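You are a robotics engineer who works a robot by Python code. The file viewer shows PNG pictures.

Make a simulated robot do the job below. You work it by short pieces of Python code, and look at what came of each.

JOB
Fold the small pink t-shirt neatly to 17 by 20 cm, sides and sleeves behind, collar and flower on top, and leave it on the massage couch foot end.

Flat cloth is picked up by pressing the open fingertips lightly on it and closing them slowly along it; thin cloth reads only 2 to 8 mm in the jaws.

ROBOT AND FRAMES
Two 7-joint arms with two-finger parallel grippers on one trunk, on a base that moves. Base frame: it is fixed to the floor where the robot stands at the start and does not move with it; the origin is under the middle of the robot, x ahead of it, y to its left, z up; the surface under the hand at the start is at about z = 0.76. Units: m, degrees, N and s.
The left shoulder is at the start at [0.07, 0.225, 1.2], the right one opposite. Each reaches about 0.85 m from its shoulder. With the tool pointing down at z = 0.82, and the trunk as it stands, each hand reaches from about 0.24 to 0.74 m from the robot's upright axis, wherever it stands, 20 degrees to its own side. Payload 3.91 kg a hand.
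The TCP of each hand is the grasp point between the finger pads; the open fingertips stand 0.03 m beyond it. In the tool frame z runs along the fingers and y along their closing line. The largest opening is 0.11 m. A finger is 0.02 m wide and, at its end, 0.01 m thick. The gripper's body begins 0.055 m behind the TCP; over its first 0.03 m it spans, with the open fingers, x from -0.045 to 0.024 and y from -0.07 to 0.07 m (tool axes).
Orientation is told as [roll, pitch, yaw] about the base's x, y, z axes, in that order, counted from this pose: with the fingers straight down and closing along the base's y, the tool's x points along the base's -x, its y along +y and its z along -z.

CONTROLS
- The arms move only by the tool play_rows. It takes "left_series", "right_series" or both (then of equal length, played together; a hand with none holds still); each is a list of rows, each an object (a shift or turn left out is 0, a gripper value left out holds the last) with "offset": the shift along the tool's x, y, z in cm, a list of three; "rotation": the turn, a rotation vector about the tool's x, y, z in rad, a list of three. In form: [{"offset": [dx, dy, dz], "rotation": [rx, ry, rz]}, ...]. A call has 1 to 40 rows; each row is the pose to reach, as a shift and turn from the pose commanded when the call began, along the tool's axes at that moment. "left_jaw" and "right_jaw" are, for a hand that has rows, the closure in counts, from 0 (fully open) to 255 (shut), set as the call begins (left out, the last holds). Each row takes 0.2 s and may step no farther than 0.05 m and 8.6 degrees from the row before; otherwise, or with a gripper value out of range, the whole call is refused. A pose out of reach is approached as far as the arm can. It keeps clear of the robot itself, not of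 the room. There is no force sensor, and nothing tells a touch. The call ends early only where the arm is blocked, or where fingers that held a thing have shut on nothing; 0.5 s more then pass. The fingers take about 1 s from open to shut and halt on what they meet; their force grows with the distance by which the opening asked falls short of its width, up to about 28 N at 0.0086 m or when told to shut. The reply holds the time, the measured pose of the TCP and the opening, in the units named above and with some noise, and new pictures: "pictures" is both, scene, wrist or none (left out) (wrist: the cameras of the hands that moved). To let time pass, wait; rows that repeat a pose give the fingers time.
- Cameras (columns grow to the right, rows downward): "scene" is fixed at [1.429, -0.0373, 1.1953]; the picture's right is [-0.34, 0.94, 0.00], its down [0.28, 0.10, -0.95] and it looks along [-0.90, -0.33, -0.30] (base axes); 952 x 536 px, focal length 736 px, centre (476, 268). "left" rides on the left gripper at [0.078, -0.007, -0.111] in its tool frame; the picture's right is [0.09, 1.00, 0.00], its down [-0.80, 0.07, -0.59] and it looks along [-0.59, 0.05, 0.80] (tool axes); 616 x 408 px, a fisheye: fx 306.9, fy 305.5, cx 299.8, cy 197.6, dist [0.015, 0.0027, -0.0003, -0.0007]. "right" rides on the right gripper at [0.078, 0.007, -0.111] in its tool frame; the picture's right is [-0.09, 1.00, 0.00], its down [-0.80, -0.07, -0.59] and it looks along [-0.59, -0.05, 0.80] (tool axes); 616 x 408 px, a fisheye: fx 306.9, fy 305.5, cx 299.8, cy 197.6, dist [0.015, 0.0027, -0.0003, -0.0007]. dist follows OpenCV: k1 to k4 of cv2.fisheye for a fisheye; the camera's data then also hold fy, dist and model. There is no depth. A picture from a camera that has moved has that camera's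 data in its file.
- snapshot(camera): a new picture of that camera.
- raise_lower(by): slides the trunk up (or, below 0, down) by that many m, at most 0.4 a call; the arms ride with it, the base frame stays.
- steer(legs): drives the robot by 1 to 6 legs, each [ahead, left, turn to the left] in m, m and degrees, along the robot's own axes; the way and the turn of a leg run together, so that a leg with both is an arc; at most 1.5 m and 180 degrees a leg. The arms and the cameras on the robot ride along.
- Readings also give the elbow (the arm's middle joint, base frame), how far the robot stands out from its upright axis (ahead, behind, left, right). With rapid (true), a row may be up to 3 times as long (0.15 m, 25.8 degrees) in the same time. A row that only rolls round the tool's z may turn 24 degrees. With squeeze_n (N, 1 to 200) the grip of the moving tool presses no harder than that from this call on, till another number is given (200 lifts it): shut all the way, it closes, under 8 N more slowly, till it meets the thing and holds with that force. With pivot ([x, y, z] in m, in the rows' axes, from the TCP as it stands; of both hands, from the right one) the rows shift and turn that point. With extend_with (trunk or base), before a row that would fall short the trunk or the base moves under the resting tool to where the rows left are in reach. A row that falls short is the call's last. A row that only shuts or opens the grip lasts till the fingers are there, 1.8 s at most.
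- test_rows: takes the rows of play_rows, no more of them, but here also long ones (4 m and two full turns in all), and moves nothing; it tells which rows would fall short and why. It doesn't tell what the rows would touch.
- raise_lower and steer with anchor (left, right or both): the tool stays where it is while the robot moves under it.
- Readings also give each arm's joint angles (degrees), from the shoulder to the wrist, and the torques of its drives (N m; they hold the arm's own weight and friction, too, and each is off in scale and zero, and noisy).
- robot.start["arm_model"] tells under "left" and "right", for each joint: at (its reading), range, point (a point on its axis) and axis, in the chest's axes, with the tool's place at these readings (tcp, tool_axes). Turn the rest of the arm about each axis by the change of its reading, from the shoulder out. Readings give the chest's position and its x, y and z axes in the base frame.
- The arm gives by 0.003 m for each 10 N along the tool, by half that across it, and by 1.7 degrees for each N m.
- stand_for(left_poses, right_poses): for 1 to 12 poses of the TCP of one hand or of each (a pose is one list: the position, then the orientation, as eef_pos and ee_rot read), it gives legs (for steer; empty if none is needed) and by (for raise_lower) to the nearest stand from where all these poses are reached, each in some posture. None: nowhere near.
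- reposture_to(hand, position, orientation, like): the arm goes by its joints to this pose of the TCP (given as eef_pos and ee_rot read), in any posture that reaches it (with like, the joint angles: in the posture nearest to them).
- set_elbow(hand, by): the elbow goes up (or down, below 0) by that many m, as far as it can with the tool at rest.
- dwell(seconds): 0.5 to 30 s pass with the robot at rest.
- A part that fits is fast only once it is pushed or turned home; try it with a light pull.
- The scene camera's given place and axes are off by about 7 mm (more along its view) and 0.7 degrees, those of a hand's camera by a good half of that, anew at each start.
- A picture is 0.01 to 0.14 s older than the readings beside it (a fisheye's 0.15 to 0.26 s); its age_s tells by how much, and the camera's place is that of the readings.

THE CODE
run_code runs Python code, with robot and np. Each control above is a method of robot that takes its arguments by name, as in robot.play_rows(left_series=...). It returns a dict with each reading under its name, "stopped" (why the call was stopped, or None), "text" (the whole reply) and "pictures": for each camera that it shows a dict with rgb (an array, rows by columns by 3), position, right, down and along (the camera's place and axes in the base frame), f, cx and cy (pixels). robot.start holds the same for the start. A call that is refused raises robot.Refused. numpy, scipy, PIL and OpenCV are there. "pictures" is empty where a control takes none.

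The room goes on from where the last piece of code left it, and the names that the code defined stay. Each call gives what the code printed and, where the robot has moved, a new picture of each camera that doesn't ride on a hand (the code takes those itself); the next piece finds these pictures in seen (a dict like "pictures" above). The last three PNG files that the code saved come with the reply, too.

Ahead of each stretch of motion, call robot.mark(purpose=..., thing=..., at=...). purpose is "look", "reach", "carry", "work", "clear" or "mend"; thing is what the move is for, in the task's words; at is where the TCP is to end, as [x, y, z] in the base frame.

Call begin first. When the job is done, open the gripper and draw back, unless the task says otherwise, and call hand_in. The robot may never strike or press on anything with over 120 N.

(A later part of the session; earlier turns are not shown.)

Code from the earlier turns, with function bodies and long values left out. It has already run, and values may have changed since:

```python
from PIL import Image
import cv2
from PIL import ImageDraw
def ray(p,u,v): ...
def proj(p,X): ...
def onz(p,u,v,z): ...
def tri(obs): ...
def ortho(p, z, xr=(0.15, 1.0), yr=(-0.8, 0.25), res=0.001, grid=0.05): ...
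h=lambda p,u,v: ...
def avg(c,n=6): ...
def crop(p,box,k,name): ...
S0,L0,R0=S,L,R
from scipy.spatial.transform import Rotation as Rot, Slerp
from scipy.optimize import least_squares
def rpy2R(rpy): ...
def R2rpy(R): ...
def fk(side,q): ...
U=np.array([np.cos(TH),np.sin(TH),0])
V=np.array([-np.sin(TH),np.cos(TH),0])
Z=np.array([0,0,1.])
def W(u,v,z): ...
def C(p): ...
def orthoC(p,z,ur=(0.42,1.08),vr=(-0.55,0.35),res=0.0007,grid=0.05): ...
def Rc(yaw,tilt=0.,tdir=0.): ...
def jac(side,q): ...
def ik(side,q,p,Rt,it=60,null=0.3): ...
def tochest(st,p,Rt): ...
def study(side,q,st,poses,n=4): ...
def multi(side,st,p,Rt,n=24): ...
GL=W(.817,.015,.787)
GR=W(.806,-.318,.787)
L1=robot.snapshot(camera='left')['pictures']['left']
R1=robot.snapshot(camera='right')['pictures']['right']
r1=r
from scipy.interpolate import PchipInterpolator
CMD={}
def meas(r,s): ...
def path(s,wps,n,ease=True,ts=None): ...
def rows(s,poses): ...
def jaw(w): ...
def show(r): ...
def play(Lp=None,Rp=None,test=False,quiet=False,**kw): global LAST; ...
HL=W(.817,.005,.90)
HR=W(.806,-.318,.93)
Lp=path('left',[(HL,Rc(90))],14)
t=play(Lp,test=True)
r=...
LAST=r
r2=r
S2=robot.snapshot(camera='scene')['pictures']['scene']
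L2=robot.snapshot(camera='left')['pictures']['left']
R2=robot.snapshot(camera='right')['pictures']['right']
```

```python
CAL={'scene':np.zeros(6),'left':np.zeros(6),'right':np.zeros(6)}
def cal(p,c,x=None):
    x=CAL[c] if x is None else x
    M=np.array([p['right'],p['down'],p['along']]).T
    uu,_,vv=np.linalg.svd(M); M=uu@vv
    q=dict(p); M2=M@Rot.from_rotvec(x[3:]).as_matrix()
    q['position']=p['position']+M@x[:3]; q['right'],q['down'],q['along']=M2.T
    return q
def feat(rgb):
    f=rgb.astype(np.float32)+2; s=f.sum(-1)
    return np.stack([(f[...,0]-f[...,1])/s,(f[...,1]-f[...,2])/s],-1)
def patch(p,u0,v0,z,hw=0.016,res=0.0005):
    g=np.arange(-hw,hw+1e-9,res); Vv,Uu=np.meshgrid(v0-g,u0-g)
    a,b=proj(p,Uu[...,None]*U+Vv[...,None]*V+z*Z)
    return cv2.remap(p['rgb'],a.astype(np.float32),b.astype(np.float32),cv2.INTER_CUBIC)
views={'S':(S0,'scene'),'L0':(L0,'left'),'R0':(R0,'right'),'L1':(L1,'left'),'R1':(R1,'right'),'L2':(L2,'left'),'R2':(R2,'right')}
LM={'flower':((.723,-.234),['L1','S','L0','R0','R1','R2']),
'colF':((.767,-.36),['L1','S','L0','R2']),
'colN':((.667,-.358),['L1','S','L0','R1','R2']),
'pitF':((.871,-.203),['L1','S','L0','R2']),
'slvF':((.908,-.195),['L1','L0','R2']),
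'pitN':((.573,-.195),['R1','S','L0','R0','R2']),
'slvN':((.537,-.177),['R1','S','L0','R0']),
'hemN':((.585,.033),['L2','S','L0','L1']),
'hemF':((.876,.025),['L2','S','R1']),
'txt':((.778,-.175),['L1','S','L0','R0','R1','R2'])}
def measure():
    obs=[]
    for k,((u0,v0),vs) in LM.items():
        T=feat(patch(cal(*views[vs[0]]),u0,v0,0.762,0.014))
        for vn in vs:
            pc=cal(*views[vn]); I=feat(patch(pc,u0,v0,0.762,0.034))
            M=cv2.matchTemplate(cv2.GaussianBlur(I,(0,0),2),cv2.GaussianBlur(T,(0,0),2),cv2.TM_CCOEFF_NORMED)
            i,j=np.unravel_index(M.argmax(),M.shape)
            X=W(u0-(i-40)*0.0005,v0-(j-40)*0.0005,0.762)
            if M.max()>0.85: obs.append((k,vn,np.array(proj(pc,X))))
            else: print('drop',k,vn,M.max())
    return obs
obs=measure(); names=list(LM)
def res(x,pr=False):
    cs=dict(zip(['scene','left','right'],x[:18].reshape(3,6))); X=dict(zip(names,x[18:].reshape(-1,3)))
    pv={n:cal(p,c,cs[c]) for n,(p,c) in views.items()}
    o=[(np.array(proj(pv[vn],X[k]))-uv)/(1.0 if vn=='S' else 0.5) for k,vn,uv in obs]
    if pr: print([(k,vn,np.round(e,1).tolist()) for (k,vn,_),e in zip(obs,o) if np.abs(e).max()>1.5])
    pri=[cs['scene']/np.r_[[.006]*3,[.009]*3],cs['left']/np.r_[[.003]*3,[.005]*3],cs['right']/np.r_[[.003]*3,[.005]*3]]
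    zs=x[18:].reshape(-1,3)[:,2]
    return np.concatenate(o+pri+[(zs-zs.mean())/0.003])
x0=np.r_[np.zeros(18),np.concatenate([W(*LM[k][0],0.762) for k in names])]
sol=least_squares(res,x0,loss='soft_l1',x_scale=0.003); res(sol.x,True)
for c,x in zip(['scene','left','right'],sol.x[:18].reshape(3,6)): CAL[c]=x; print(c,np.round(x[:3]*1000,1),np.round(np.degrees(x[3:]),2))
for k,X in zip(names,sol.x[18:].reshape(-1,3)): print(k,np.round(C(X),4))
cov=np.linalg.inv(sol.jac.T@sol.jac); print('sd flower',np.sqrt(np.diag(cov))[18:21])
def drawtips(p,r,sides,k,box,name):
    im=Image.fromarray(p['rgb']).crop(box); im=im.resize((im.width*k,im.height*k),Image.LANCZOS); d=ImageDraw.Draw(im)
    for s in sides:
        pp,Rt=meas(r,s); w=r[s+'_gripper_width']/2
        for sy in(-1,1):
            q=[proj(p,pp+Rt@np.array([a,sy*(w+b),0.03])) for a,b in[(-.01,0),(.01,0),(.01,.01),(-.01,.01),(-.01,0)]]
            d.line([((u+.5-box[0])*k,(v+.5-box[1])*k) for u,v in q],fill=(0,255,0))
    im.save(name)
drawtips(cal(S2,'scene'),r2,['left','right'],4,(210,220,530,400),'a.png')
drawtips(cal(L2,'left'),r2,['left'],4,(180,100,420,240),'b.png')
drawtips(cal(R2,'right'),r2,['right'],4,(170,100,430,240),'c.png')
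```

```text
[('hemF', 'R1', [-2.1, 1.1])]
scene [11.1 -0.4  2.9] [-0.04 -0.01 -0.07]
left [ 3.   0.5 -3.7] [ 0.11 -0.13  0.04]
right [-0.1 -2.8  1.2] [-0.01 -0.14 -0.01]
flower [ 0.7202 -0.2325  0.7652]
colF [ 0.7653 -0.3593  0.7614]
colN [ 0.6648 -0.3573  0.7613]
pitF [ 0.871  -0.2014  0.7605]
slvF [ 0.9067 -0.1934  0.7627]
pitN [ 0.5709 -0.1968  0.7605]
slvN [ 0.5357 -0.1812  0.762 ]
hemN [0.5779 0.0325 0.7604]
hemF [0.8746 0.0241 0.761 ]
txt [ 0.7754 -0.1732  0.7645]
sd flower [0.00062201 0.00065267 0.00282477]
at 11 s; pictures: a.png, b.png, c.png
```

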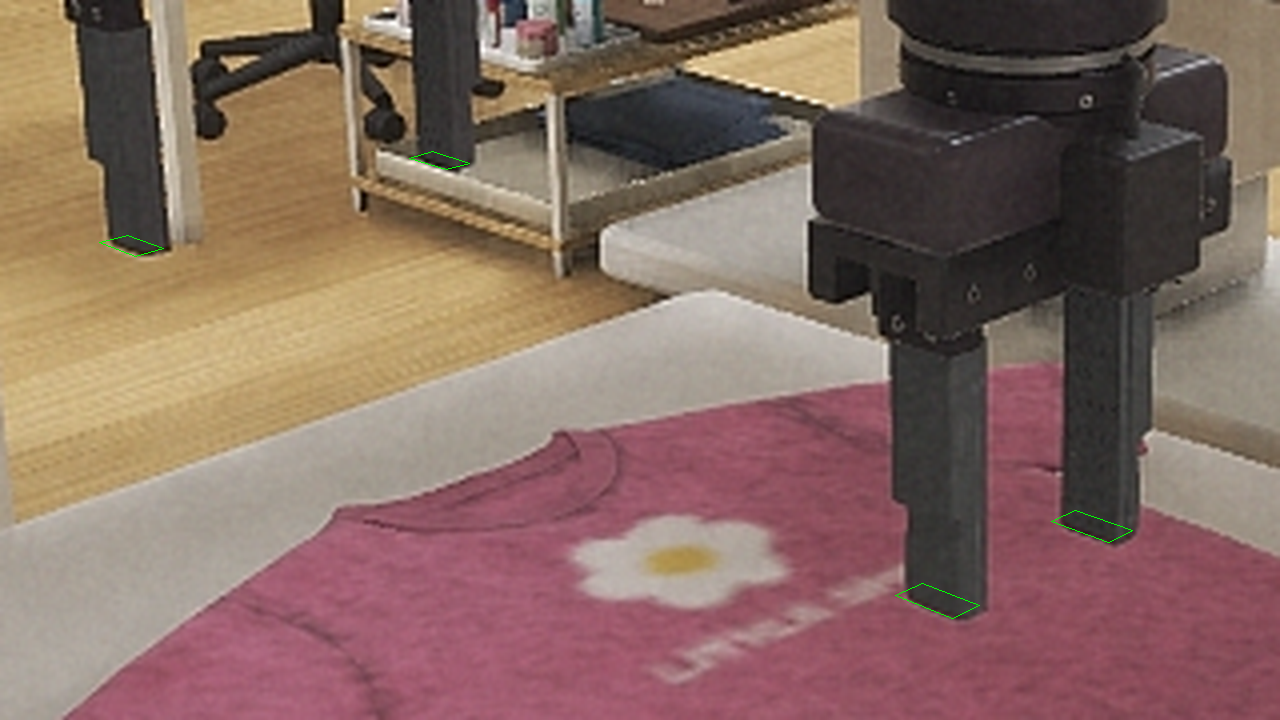

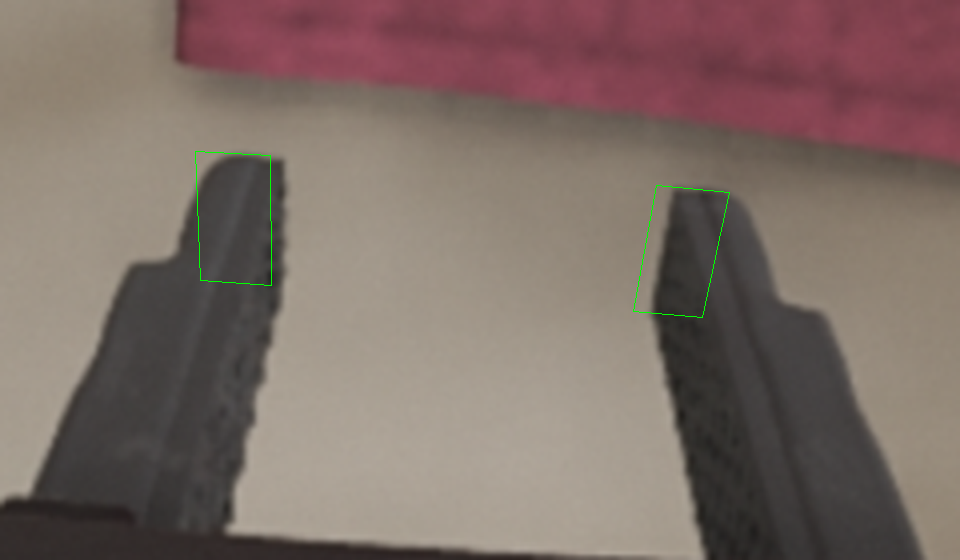

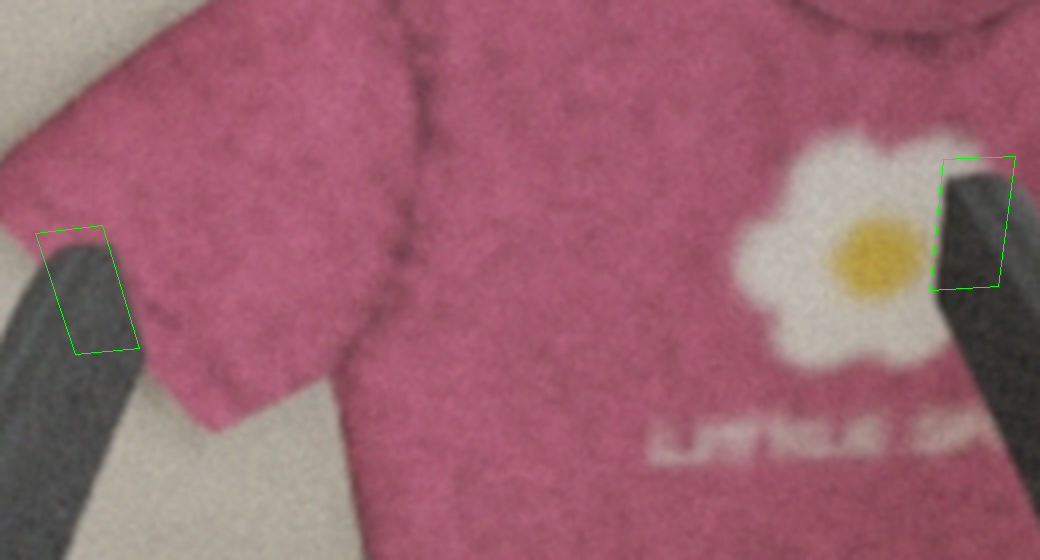

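```python
def tip(r,s,x,sy,b=0):
    pp,Rt=meas(r,s); return pp+Rt@np.array([x,sy*(r[s+'_gripper_width']/2+b),0.03])
cv=lambda x,y,o:np.array([x/4+o[0]-.5,y/4+o[1]-.5])
FO=[('L2',tip(r2,'left',.01,-1),cv(284,159,(180,100))),('L2',tip(r2,'left',.01,1),cv(675,190,(180,100))),('L2',tip(r2,'left',-.01,1),cv(654,312,(180,100))),
('R2',tip(r2,'right',.01,1),cv(947,179,(170,100))),('R2',tip(r2,'right',-.01,1),cv(937,297,(170,100))),('R2',tip(r2,'right',.01,-1),cv(108,244,(170,100))),('R2',tip(r2,'right',-.01,-1),cv(143,358,(170,100)))]
Sc=cal(S2,'scene')
for s,d in(('left',(2,.3)),('right',(1.3,.3))):
    for sy in(-1,1):
        X=tip(r2,s,0,sy,.005); FO.append(('S',X,np.array(proj(Sc,X))+d))
def res2(x):
    cs=dict(zip(['scene','left','right'],x[:18].reshape(3,6)))
    return np.r_[res(x),np.concatenate([(np.array(proj(cal(*views[vn],cs[views[vn][1]]),X))-uv)/0.7 for vn,X,uv in FO])]
sol=least_squares(res2,sol.x,loss='soft_l1',x_scale=0.003); res(sol.x,True); print(np.round(res2(sol.x)[-22:]*.7,1))
for c,x in zip(['scene','left','right'],sol.x[:18].reshape(3,6)): CAL[c]=x; print(c,np.round(x[:3]*1000,1),np.round(np.degrees(x[3:]),2))
for k,X in zip(names,sol.x[18:].reshape(-1,3)): print(k,np.round(C(X),4))
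cov=np.linalg.inv(sol.jac.T@sol.jac); print('sd flower',np.sqrt(np.diag(cov))[18:21])
orthoC(cal(S0,'scene'),0.761,ur=(0.45,1.05),vr=(-0.45,0.15),res=0.0005).save('a.png')
```

```text
[('hemN', 'L2', [2.4, -1.2]), ('hemN', 'L0', [1.8, 0.9]), ('hemF', 'R1', [-2.0, 1.5])]
[ 0.8  0.  -0.8 -0.4 -1.6  0.5  0.2 -1.4 -0.7  1.5 -0.2 -0.9  0.5  1.
 -0.  -0.  -0.3 -0.   0.  -0.2 -0.3 -0.2]
scene [ 6.8 -1.9  1.3] [-0.11  0.16 -0.12]
left [ 0.4 -0.3 -4.2] [-0.03  0.01  0.14]
right [-0.5 -5.5  0.6] [-0.3 -0.2  0.1]
flower [ 0.7207 -0.2335  0.7649]
colF [ 0.7658 -0.3604  0.7608]
colN [ 0.6652 -0.3581  0.7607]
pitF [ 0.8718 -0.2025  0.7603]
slvF [ 0.9076 -0.1945  0.7623]
pitN [ 0.5712 -0.1975  0.76  ]
slvN [ 0.536  -0.182   0.7616]
hemN [0.5783 0.032  0.7605]
hemF [0.8763 0.0237 0.7616]
txt [ 0.7761 -0.1742  0.7643]
sd flower [0.0004565  0.00048601 0.00087824]
at 11 s; pictures: a.png
```

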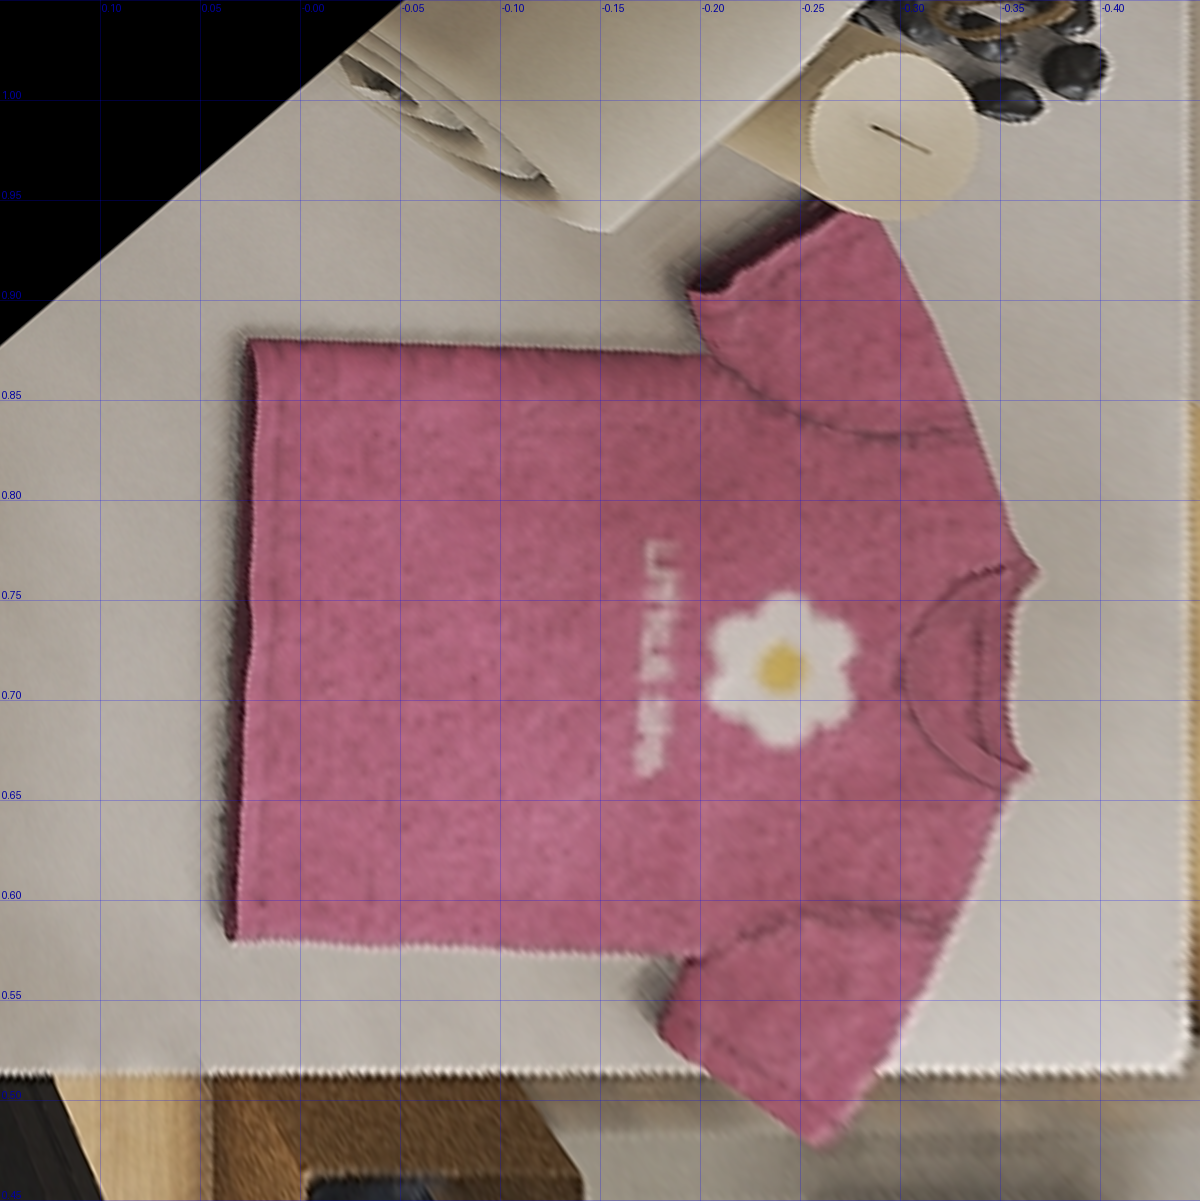

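```python
GL=W(.816,.011,.790); GR=W(.804,-.320,.790)
robot.mark(purpose='reach',thing='small pink t-shirt',at=[float(x) for x in GL])
Lp=path('left',[(GL+Z*.012,Rc(88)),(GL,Rc(88))],10,ts=[0,.72,1]); Rp=path('right',[(GR+Z*.012,Rc(88)),(GR,Rc(88))],10,ts=[0,.72,1])
t=play(Lp,Rp,test=True)
assert 'every row' in t['text']
r=play(Lp,Rp,right_jaw=jaw(0.05))
def snap(c): return cal(robot.snapshot(camera=c)['pictures'][c],c)
def looks(box=(200,270,640,510),k=3,hb=(120,40,500,260),hk=3):
    global S_,L_,R_
    S_,L_,R_=snap('scene'),snap('left'),snap('right')
    crop(S_,box,k,'a.png')
    a,b=[Image.fromarray(p['rgb']).crop(hb) for p in(L_,R_)]
    im=Image.new('RGB',(a.width,a.height*2)); im.paste(a,(0,0)); im.paste(b,(0,a.height)); im.resize((im.width*hk,im.height*hk),Image.LANCZOS).save('b.png')
looks()
```

```text
every row is in reach
t 13.1 stopped None
left uvz [0.8158 0.0128 0.7929] d_cmd mm [-0.2  1.8  2.9] rot err [-0.2 -0.   0.2] w 0.0507 
   q [88.6, 10.5, -128.6, 46.7, -58.3, 24.2, -137.6] tau [18.66, 0.2, 2.86, -2.36, -0.24, 0.37, -0.01]
right uvz [ 0.8059 -0.3193  0.7918] d_cmd mm [1.9 0.7 1.8] rot err [0.1 0.2 0.2] w 0.05 
   q [87.0, 10.0, -123.4, 46.7, -61.9, 20.2, 44.1] tau [18.56, -0.51, 3.63, -2.95, 0.23, -0.09, -0.02]
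["left joints allow a turn about the tool's z of: [50.0, -350.0]", "right joints allow a turn about the tool's z of: [150.0, -230.0]"]
at 13 s; pictures: scene, a.png, b.png
```

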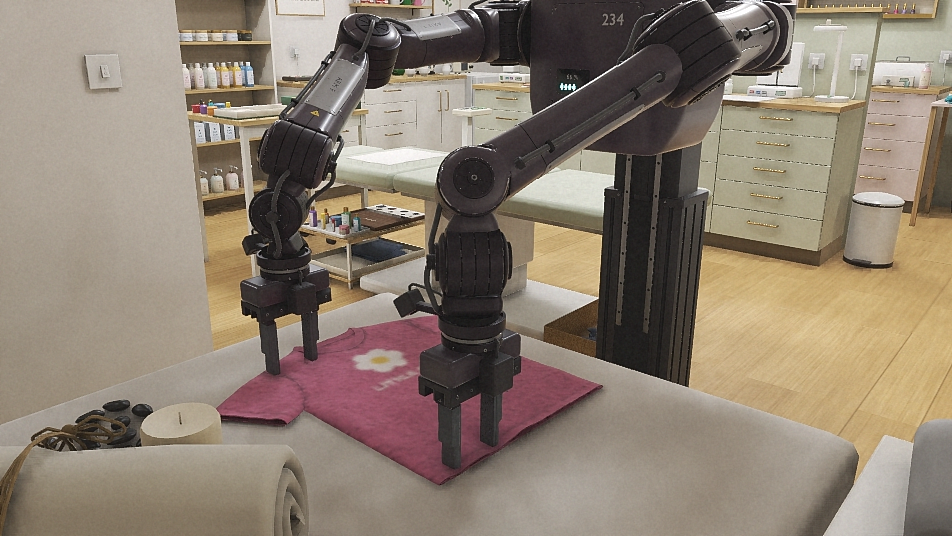

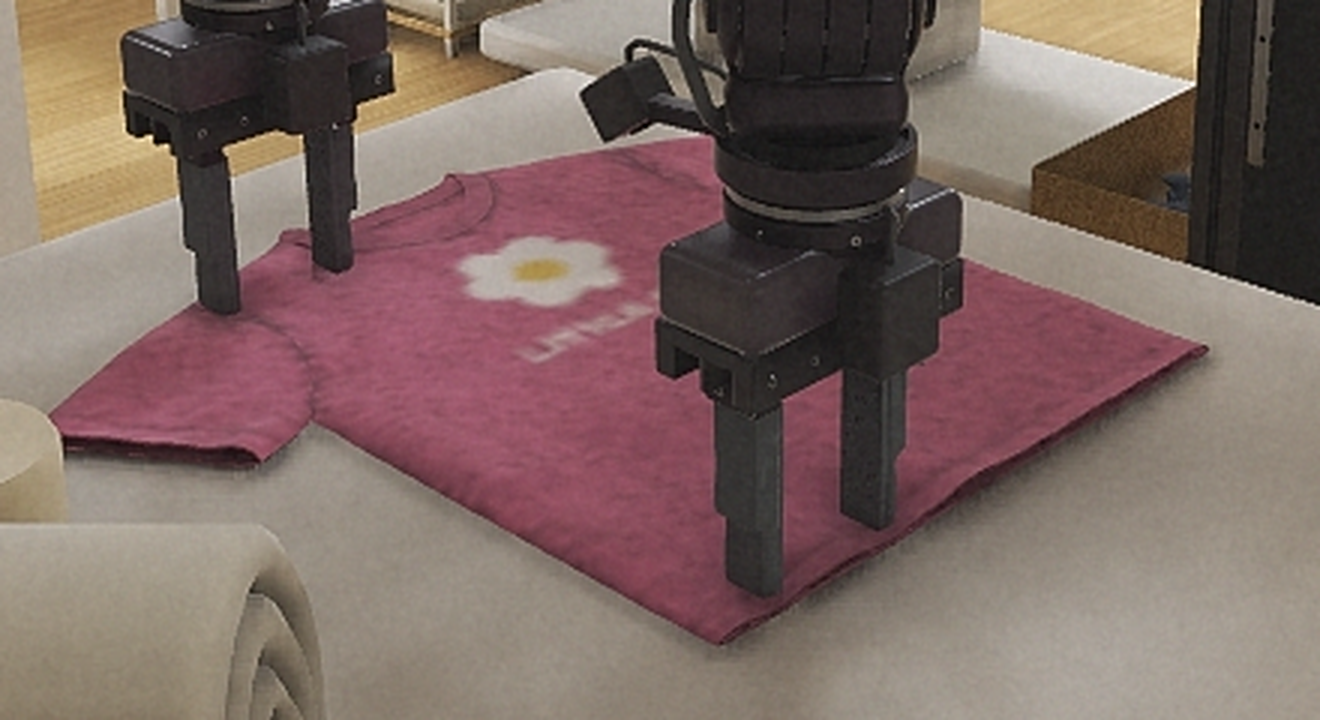

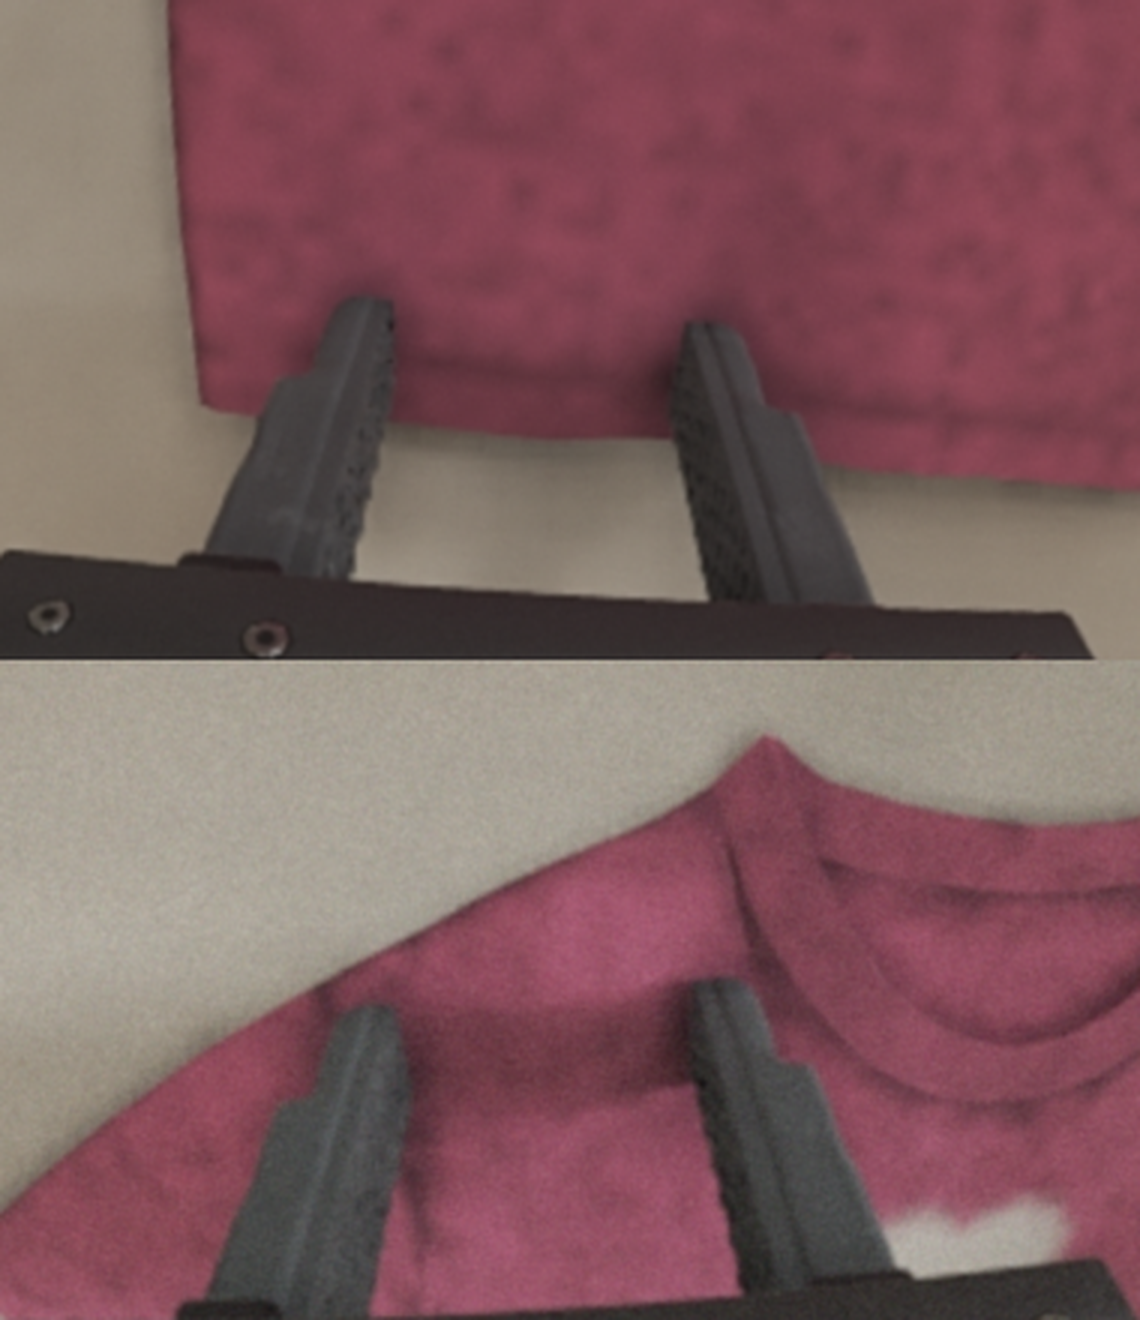

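```python
robot.mark(purpose='work',thing='small pink t-shirt',at=[float(x) for x in GL])
r=play([CMD['left']],[CMD['right']],left_jaw=255,right_jaw=255,squeeze_n=7.5)
looks()
```

```text
t 17.2 stopped None
left uvz [0.8154 0.0121 0.7929] d_cmd mm [-0.6  1.1  2.9] rot err [ 0.  -0.2 -0.1] w 0.0037 
   q [88.6, 10.4, -128.8, 46.8, -58.2, 24.1, -137.7] tau [18.95, 1.11, 2.96, -2.94, 0.07, -0.2, 0.02]
right uvz [ 0.8058 -0.3192  0.792 ] d_cmd mm [1.8 0.8 2. ] rot err [-0.  -0.1  0.1] w 0.0048 
   q [87.0, 10.3, -123.1, 47.2, -61.8, 19.6, 44.3] tau [18.35, -0.31, 3.2, -3.01, 0.07, -0.19, -0.02]
["left joints allow a turn about the tool's z of: [50.0, -350.0]", "right joints allow a turn about the tool's z of: [150.0, -230.0]"]
at 17 s; pictures: scene, a.png, b.png
```

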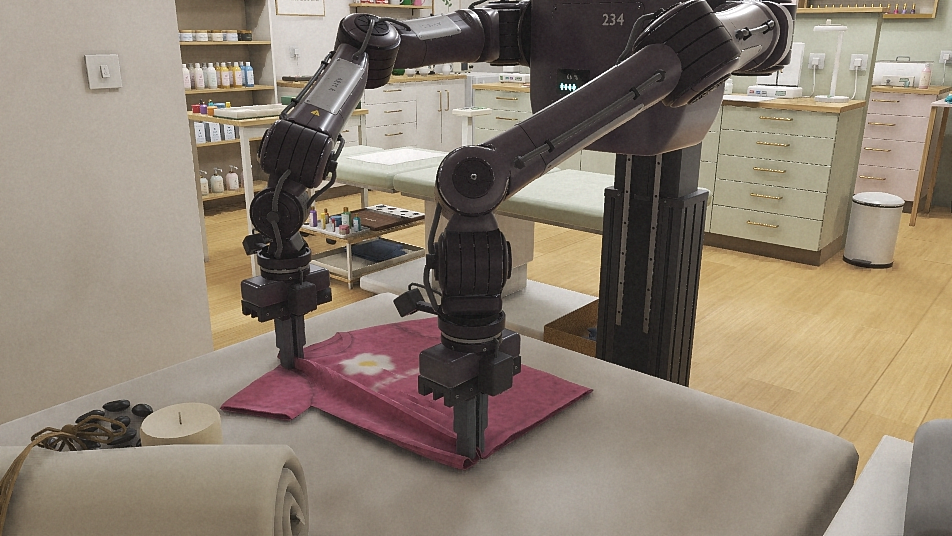

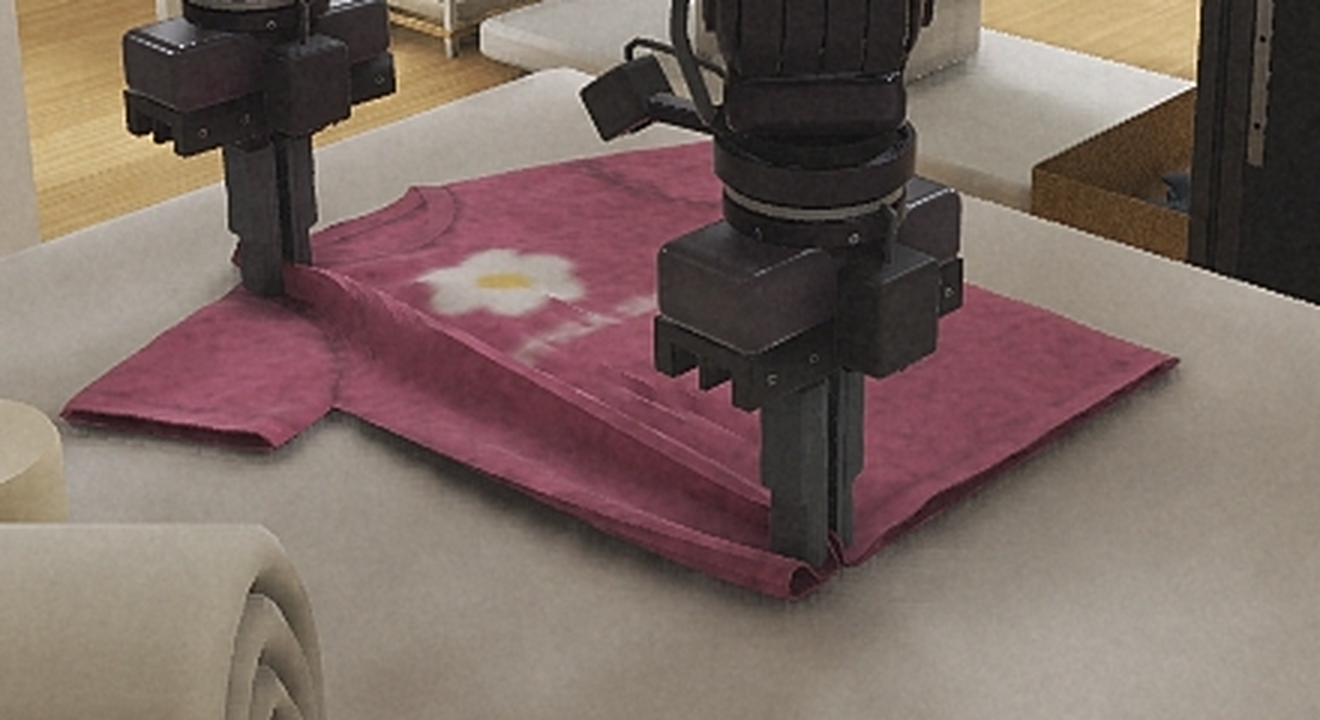

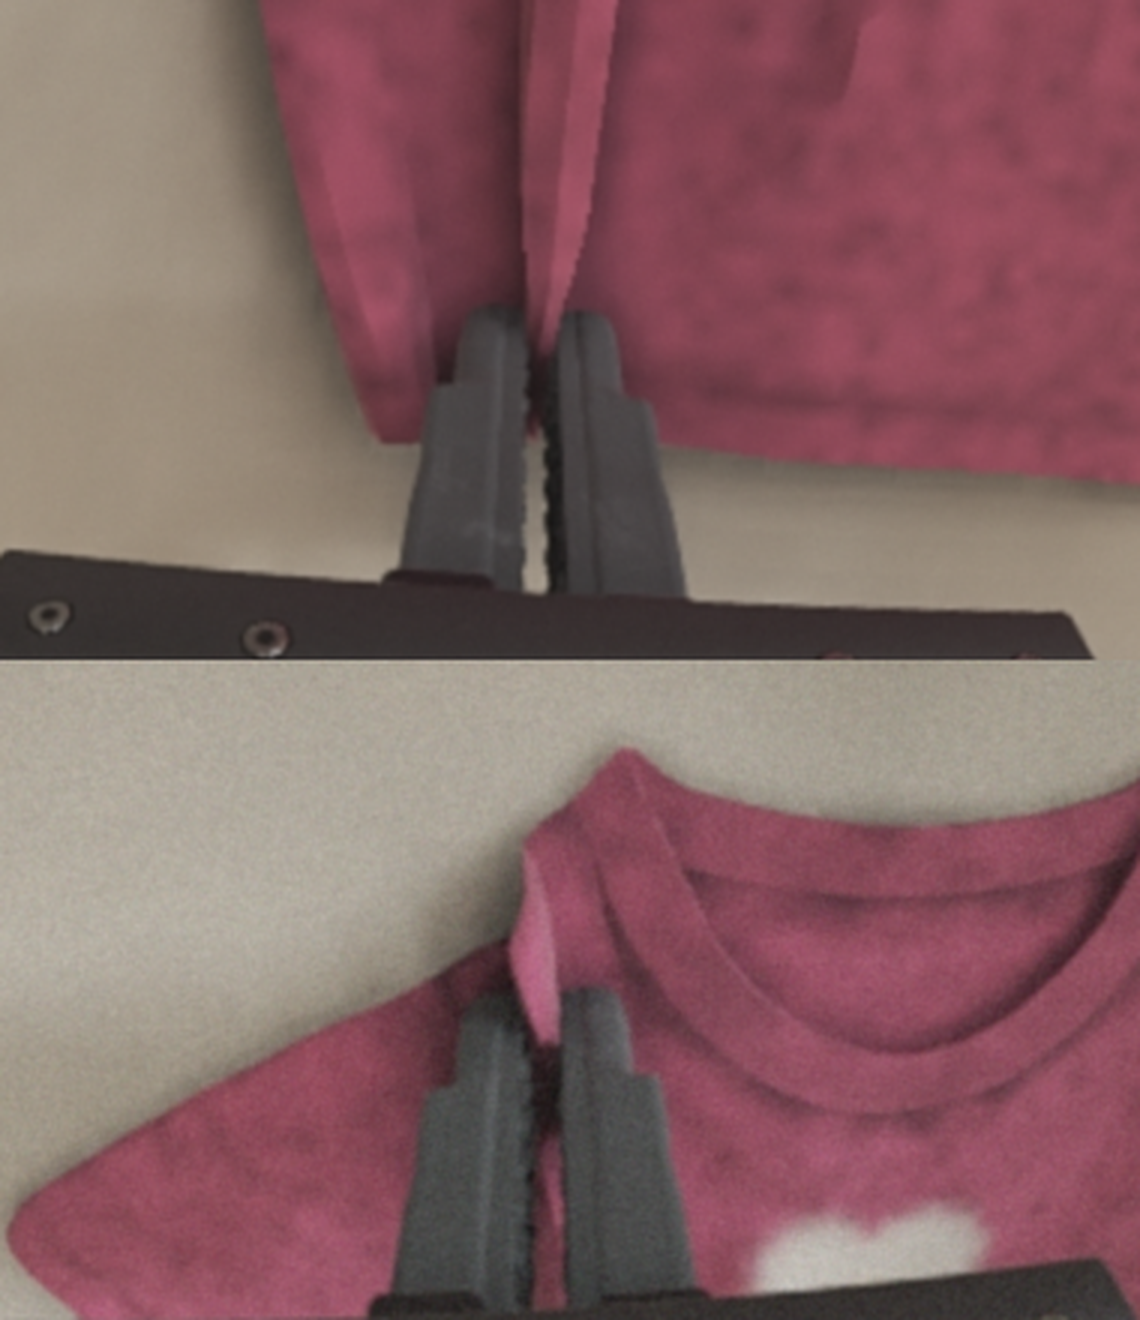

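```python
S_=cal(avg('scene',8),'scene')
g=dict(S_); g['rgb']=(255*(S_['rgb']/255.)**0.6).astype(np.uint8)
crop(g,(445,425,525,480),16,'a.png')
orthoC(S_,0.763,ur=(0.45,1.05),vr=(-0.45,0.15),res=0.0005).save('b.png')
```

```text
at 17 s; pictures: a.png, b.png
```

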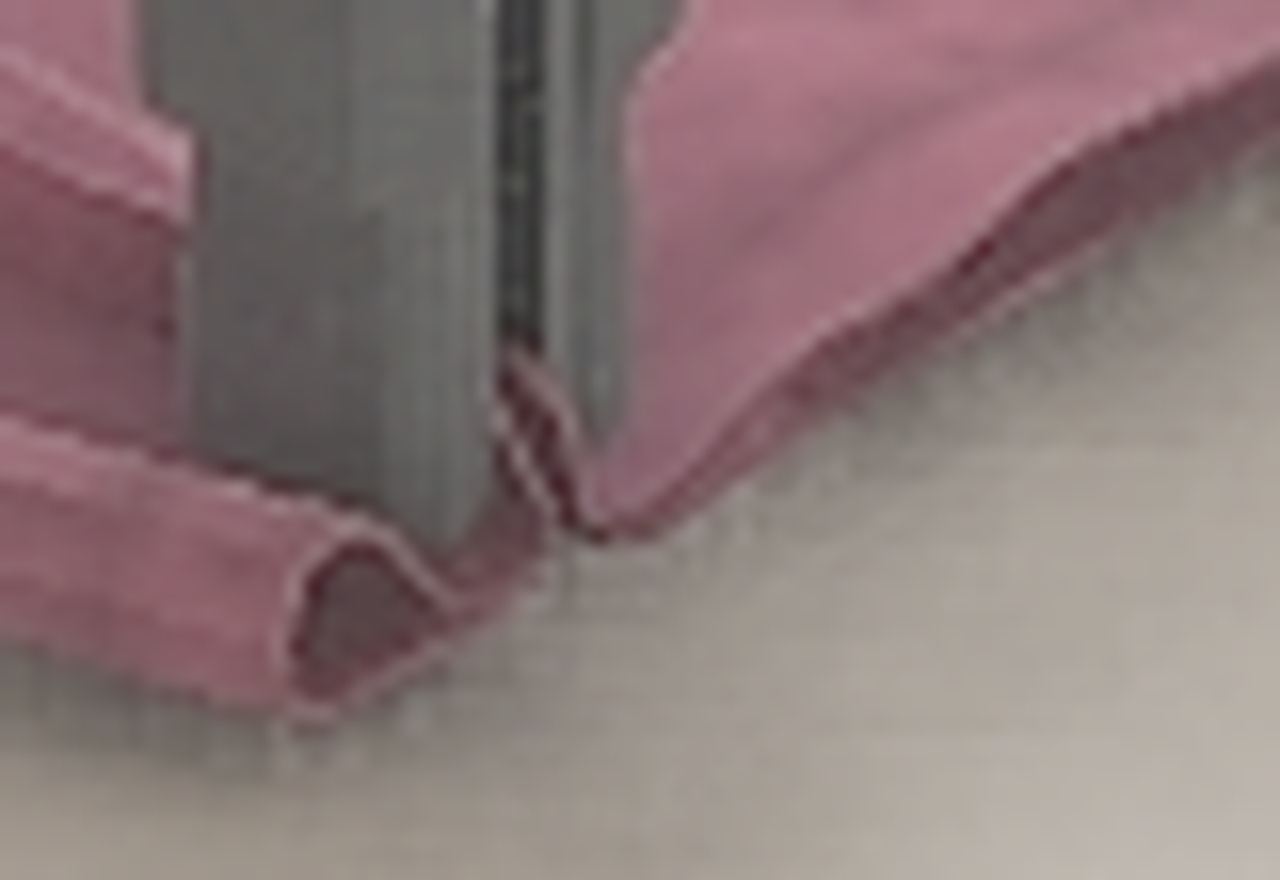

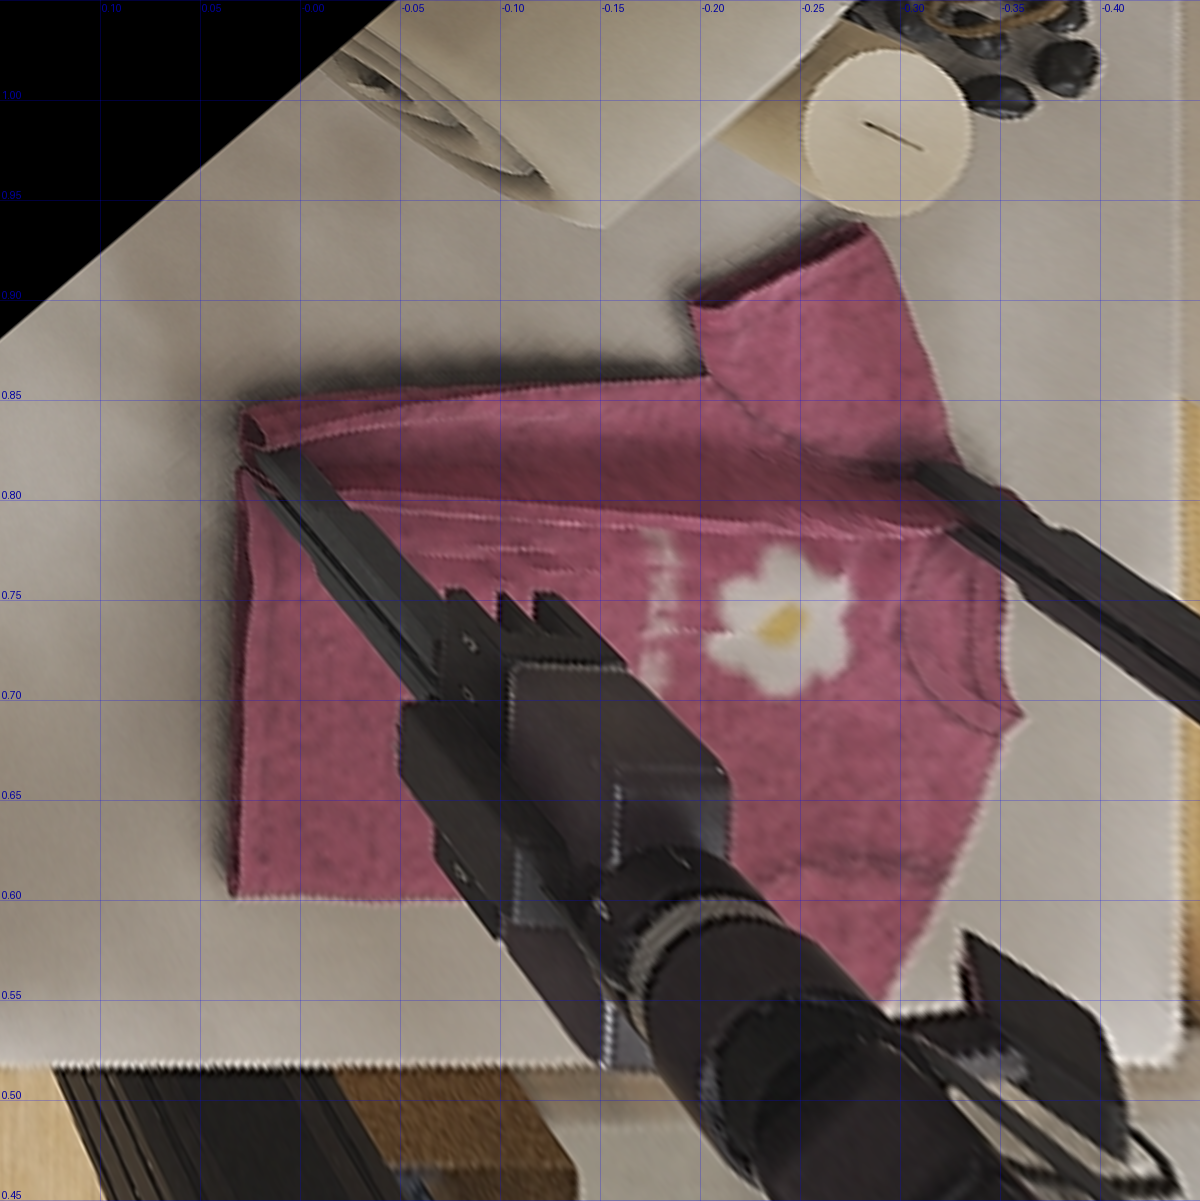

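```python
def T(u,v,z,Rt): return (W(u,v,z)-0.03*Rt[:,2],Rt)
vL,vR=0.013,-0.322
wl=[T(.822,vL-.001,.83,Rc(88.5)),T(.85,vL,.98,Rc(89.5,6)),T(.875,vL,1.105,Rc(90,12))]
wr=[T(.812,vR+.001,.83,Rc(88.5)),T(.846,vR,.98,Rc(89.5,6)),T(.875,vR,1.105,Rc(90,12))]
ts=[0,.2,.58,1]
Lp=path('left',wl,20,ts=ts); Rp=path('right',wr,20,ts=ts)
t=play(Lp,Rp,test=True); assert 'every row' in t['text']
robot.mark(purpose='work',thing='small pink t-shirt',at=[float(x) for x in Lp[-1][0]])
r=play(Lp,Rp)
looks(box=(150,60,650,520),k=2)
```

```text
every row is in reach
t 22.6 stopped None
left uvz [0.8669 0.0146 1.1354] d_cmd mm [-1.9  1.6  1.1] rot err [-0.3  0.1  0. ] w 0.0041 
   q [124.4, 7.6, -134.0, 47.5, -74.2, 43.4, -142.1] tau [20.91, 0.75, 1.83, -6.2, 0.02, -0.15, -0.04]
right uvz [ 0.8682 -0.3219  1.1344] d_cmd mm [-0.5  0.1  0.1] rot err [-0.1  0.1 -0. ] w 0.0048 
   q [122.3, 4.0, -133.0, 42.6, -76.5, 43.7, 35.7] tau [21.68, 1.37, 2.3, -6.38, 0.12, -0.27, 0.02]
["left joints allow a turn about the tool's z of: [40.0, -320.0]", "right joints allow a turn about the tool's z of: [140.0, -220.0]"]
at 23 s; pictures: scene, a.png, b.png
```

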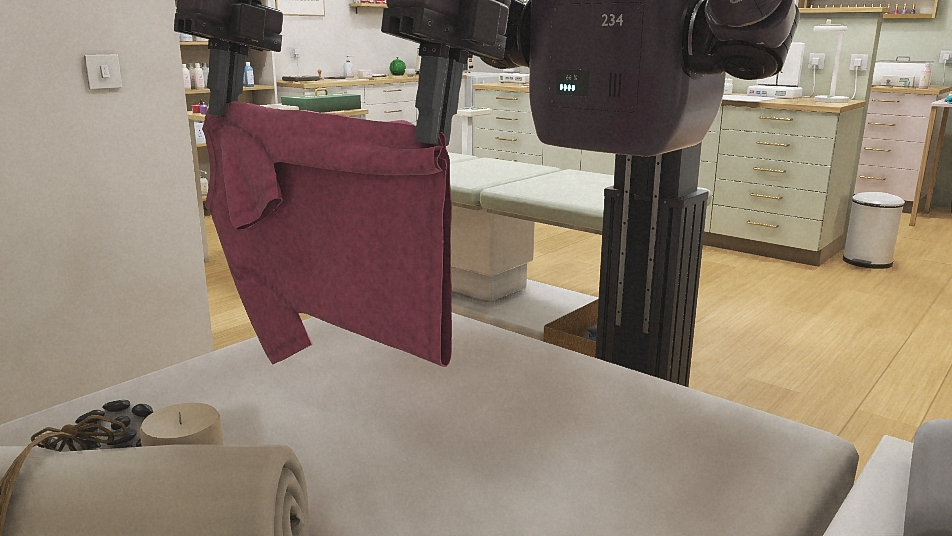

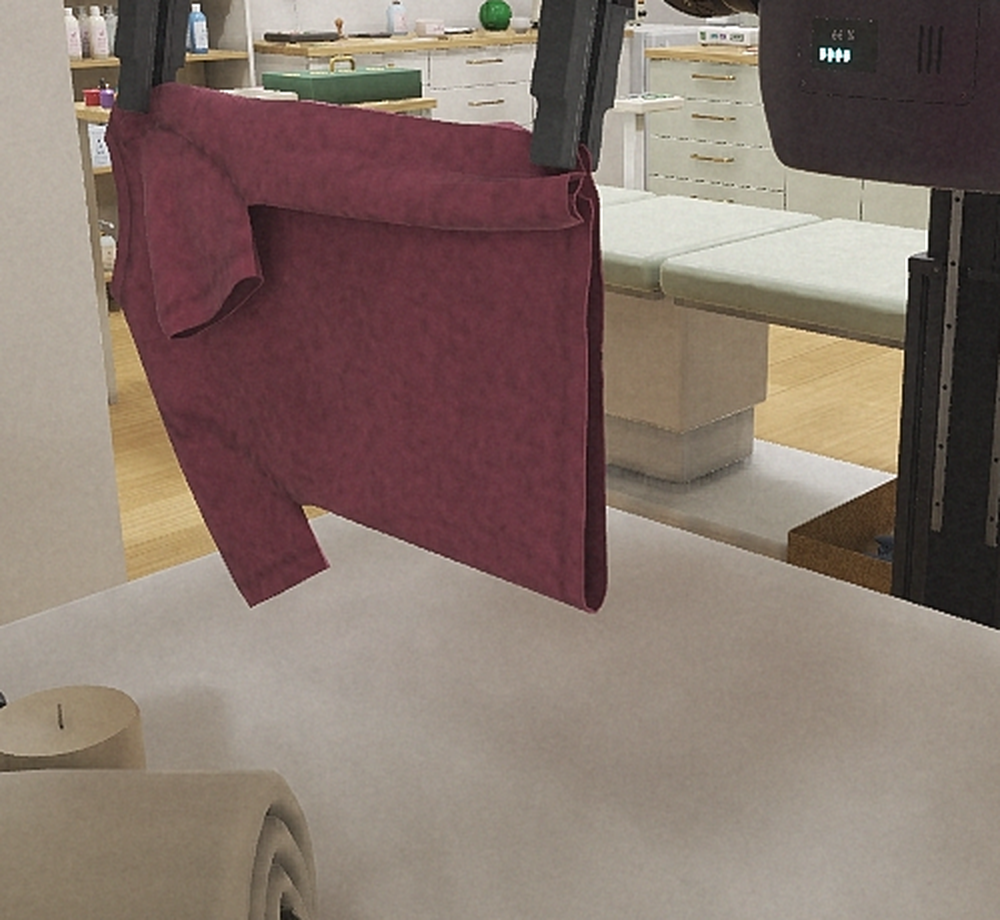

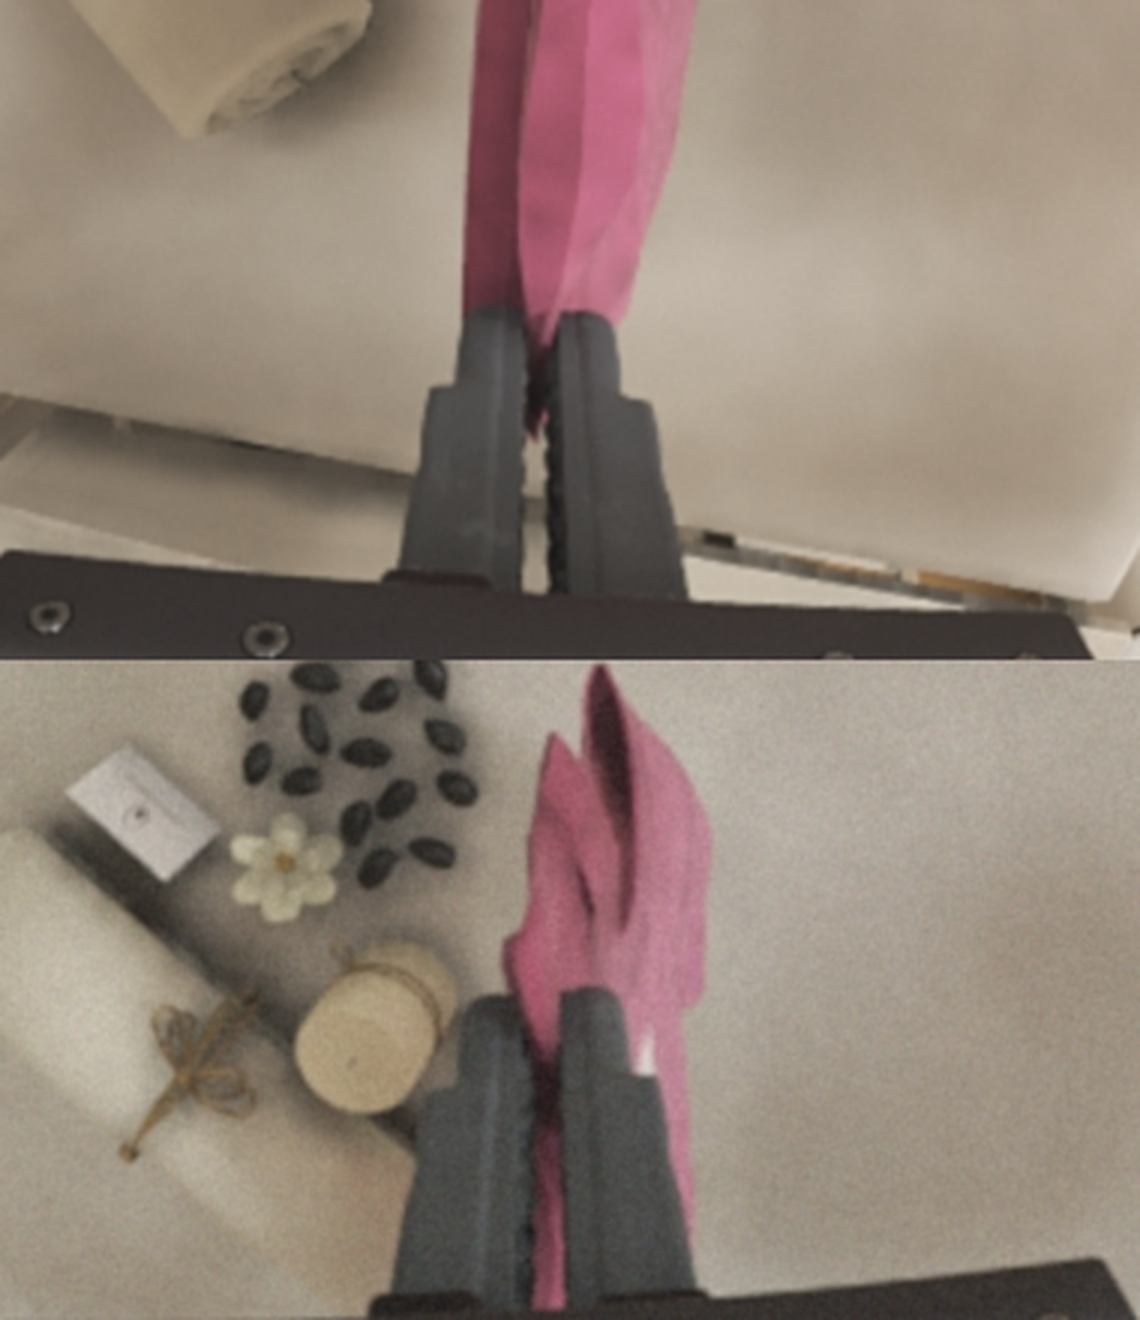

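```python
def orthoV(p,u,vr=(-0.45,0.15),zr=(0.74,1.18),res=0.0005,grid=0.05):
    zs=np.arange(zr[1],zr[0],-res); vs=np.arange(vr[0],vr[1],res)
    Vv,Zz=np.meshgrid(vs,zs); a,b=proj(p,u*U+Vv[...,None]*V+Zz[...,None]*Z)
    im=Image.fromarray(cv2.remap(p['rgb'],a.astype(np.float32),b.astype(np.float32),cv2.INTER_CUBIC)); d=ImageDraw.Draw(im,'RGBA')
    for z in np.arange(np.ceil(zr[0]/grid)*grid,zr[1],grid):
        r_=(zr[1]-z)/res; d.line([(0,r_),(im.width,r_)],fill=(0,255,255,70)); d.text((2,r_-11),f'{z:.2f}',fill=(0,0,160))
    for v in np.arange(np.ceil(vr[0]/grid)*grid,vr[1],grid):
        c=(v-vr[0])/res; d.line([(c,0),(c,im.height)],fill=(0,255,255,70)); d.text((c+2,2),f'{v:.2f}',fill=(0,0,160))
    return im
g=dict(S_); g['rgb']=(255*(S_['rgb']/255.)**0.7).astype(np.uint8)
orthoV(g,0.875).save('a.png'); crop(g,(400,115,470,195),12,'b.png')
Image.fromarray(np.hstack([L_['rgb'],R_['rgb']])).save('c.png')
```

```text
at 23 s; pictures: a.png, b.png, c.png
```

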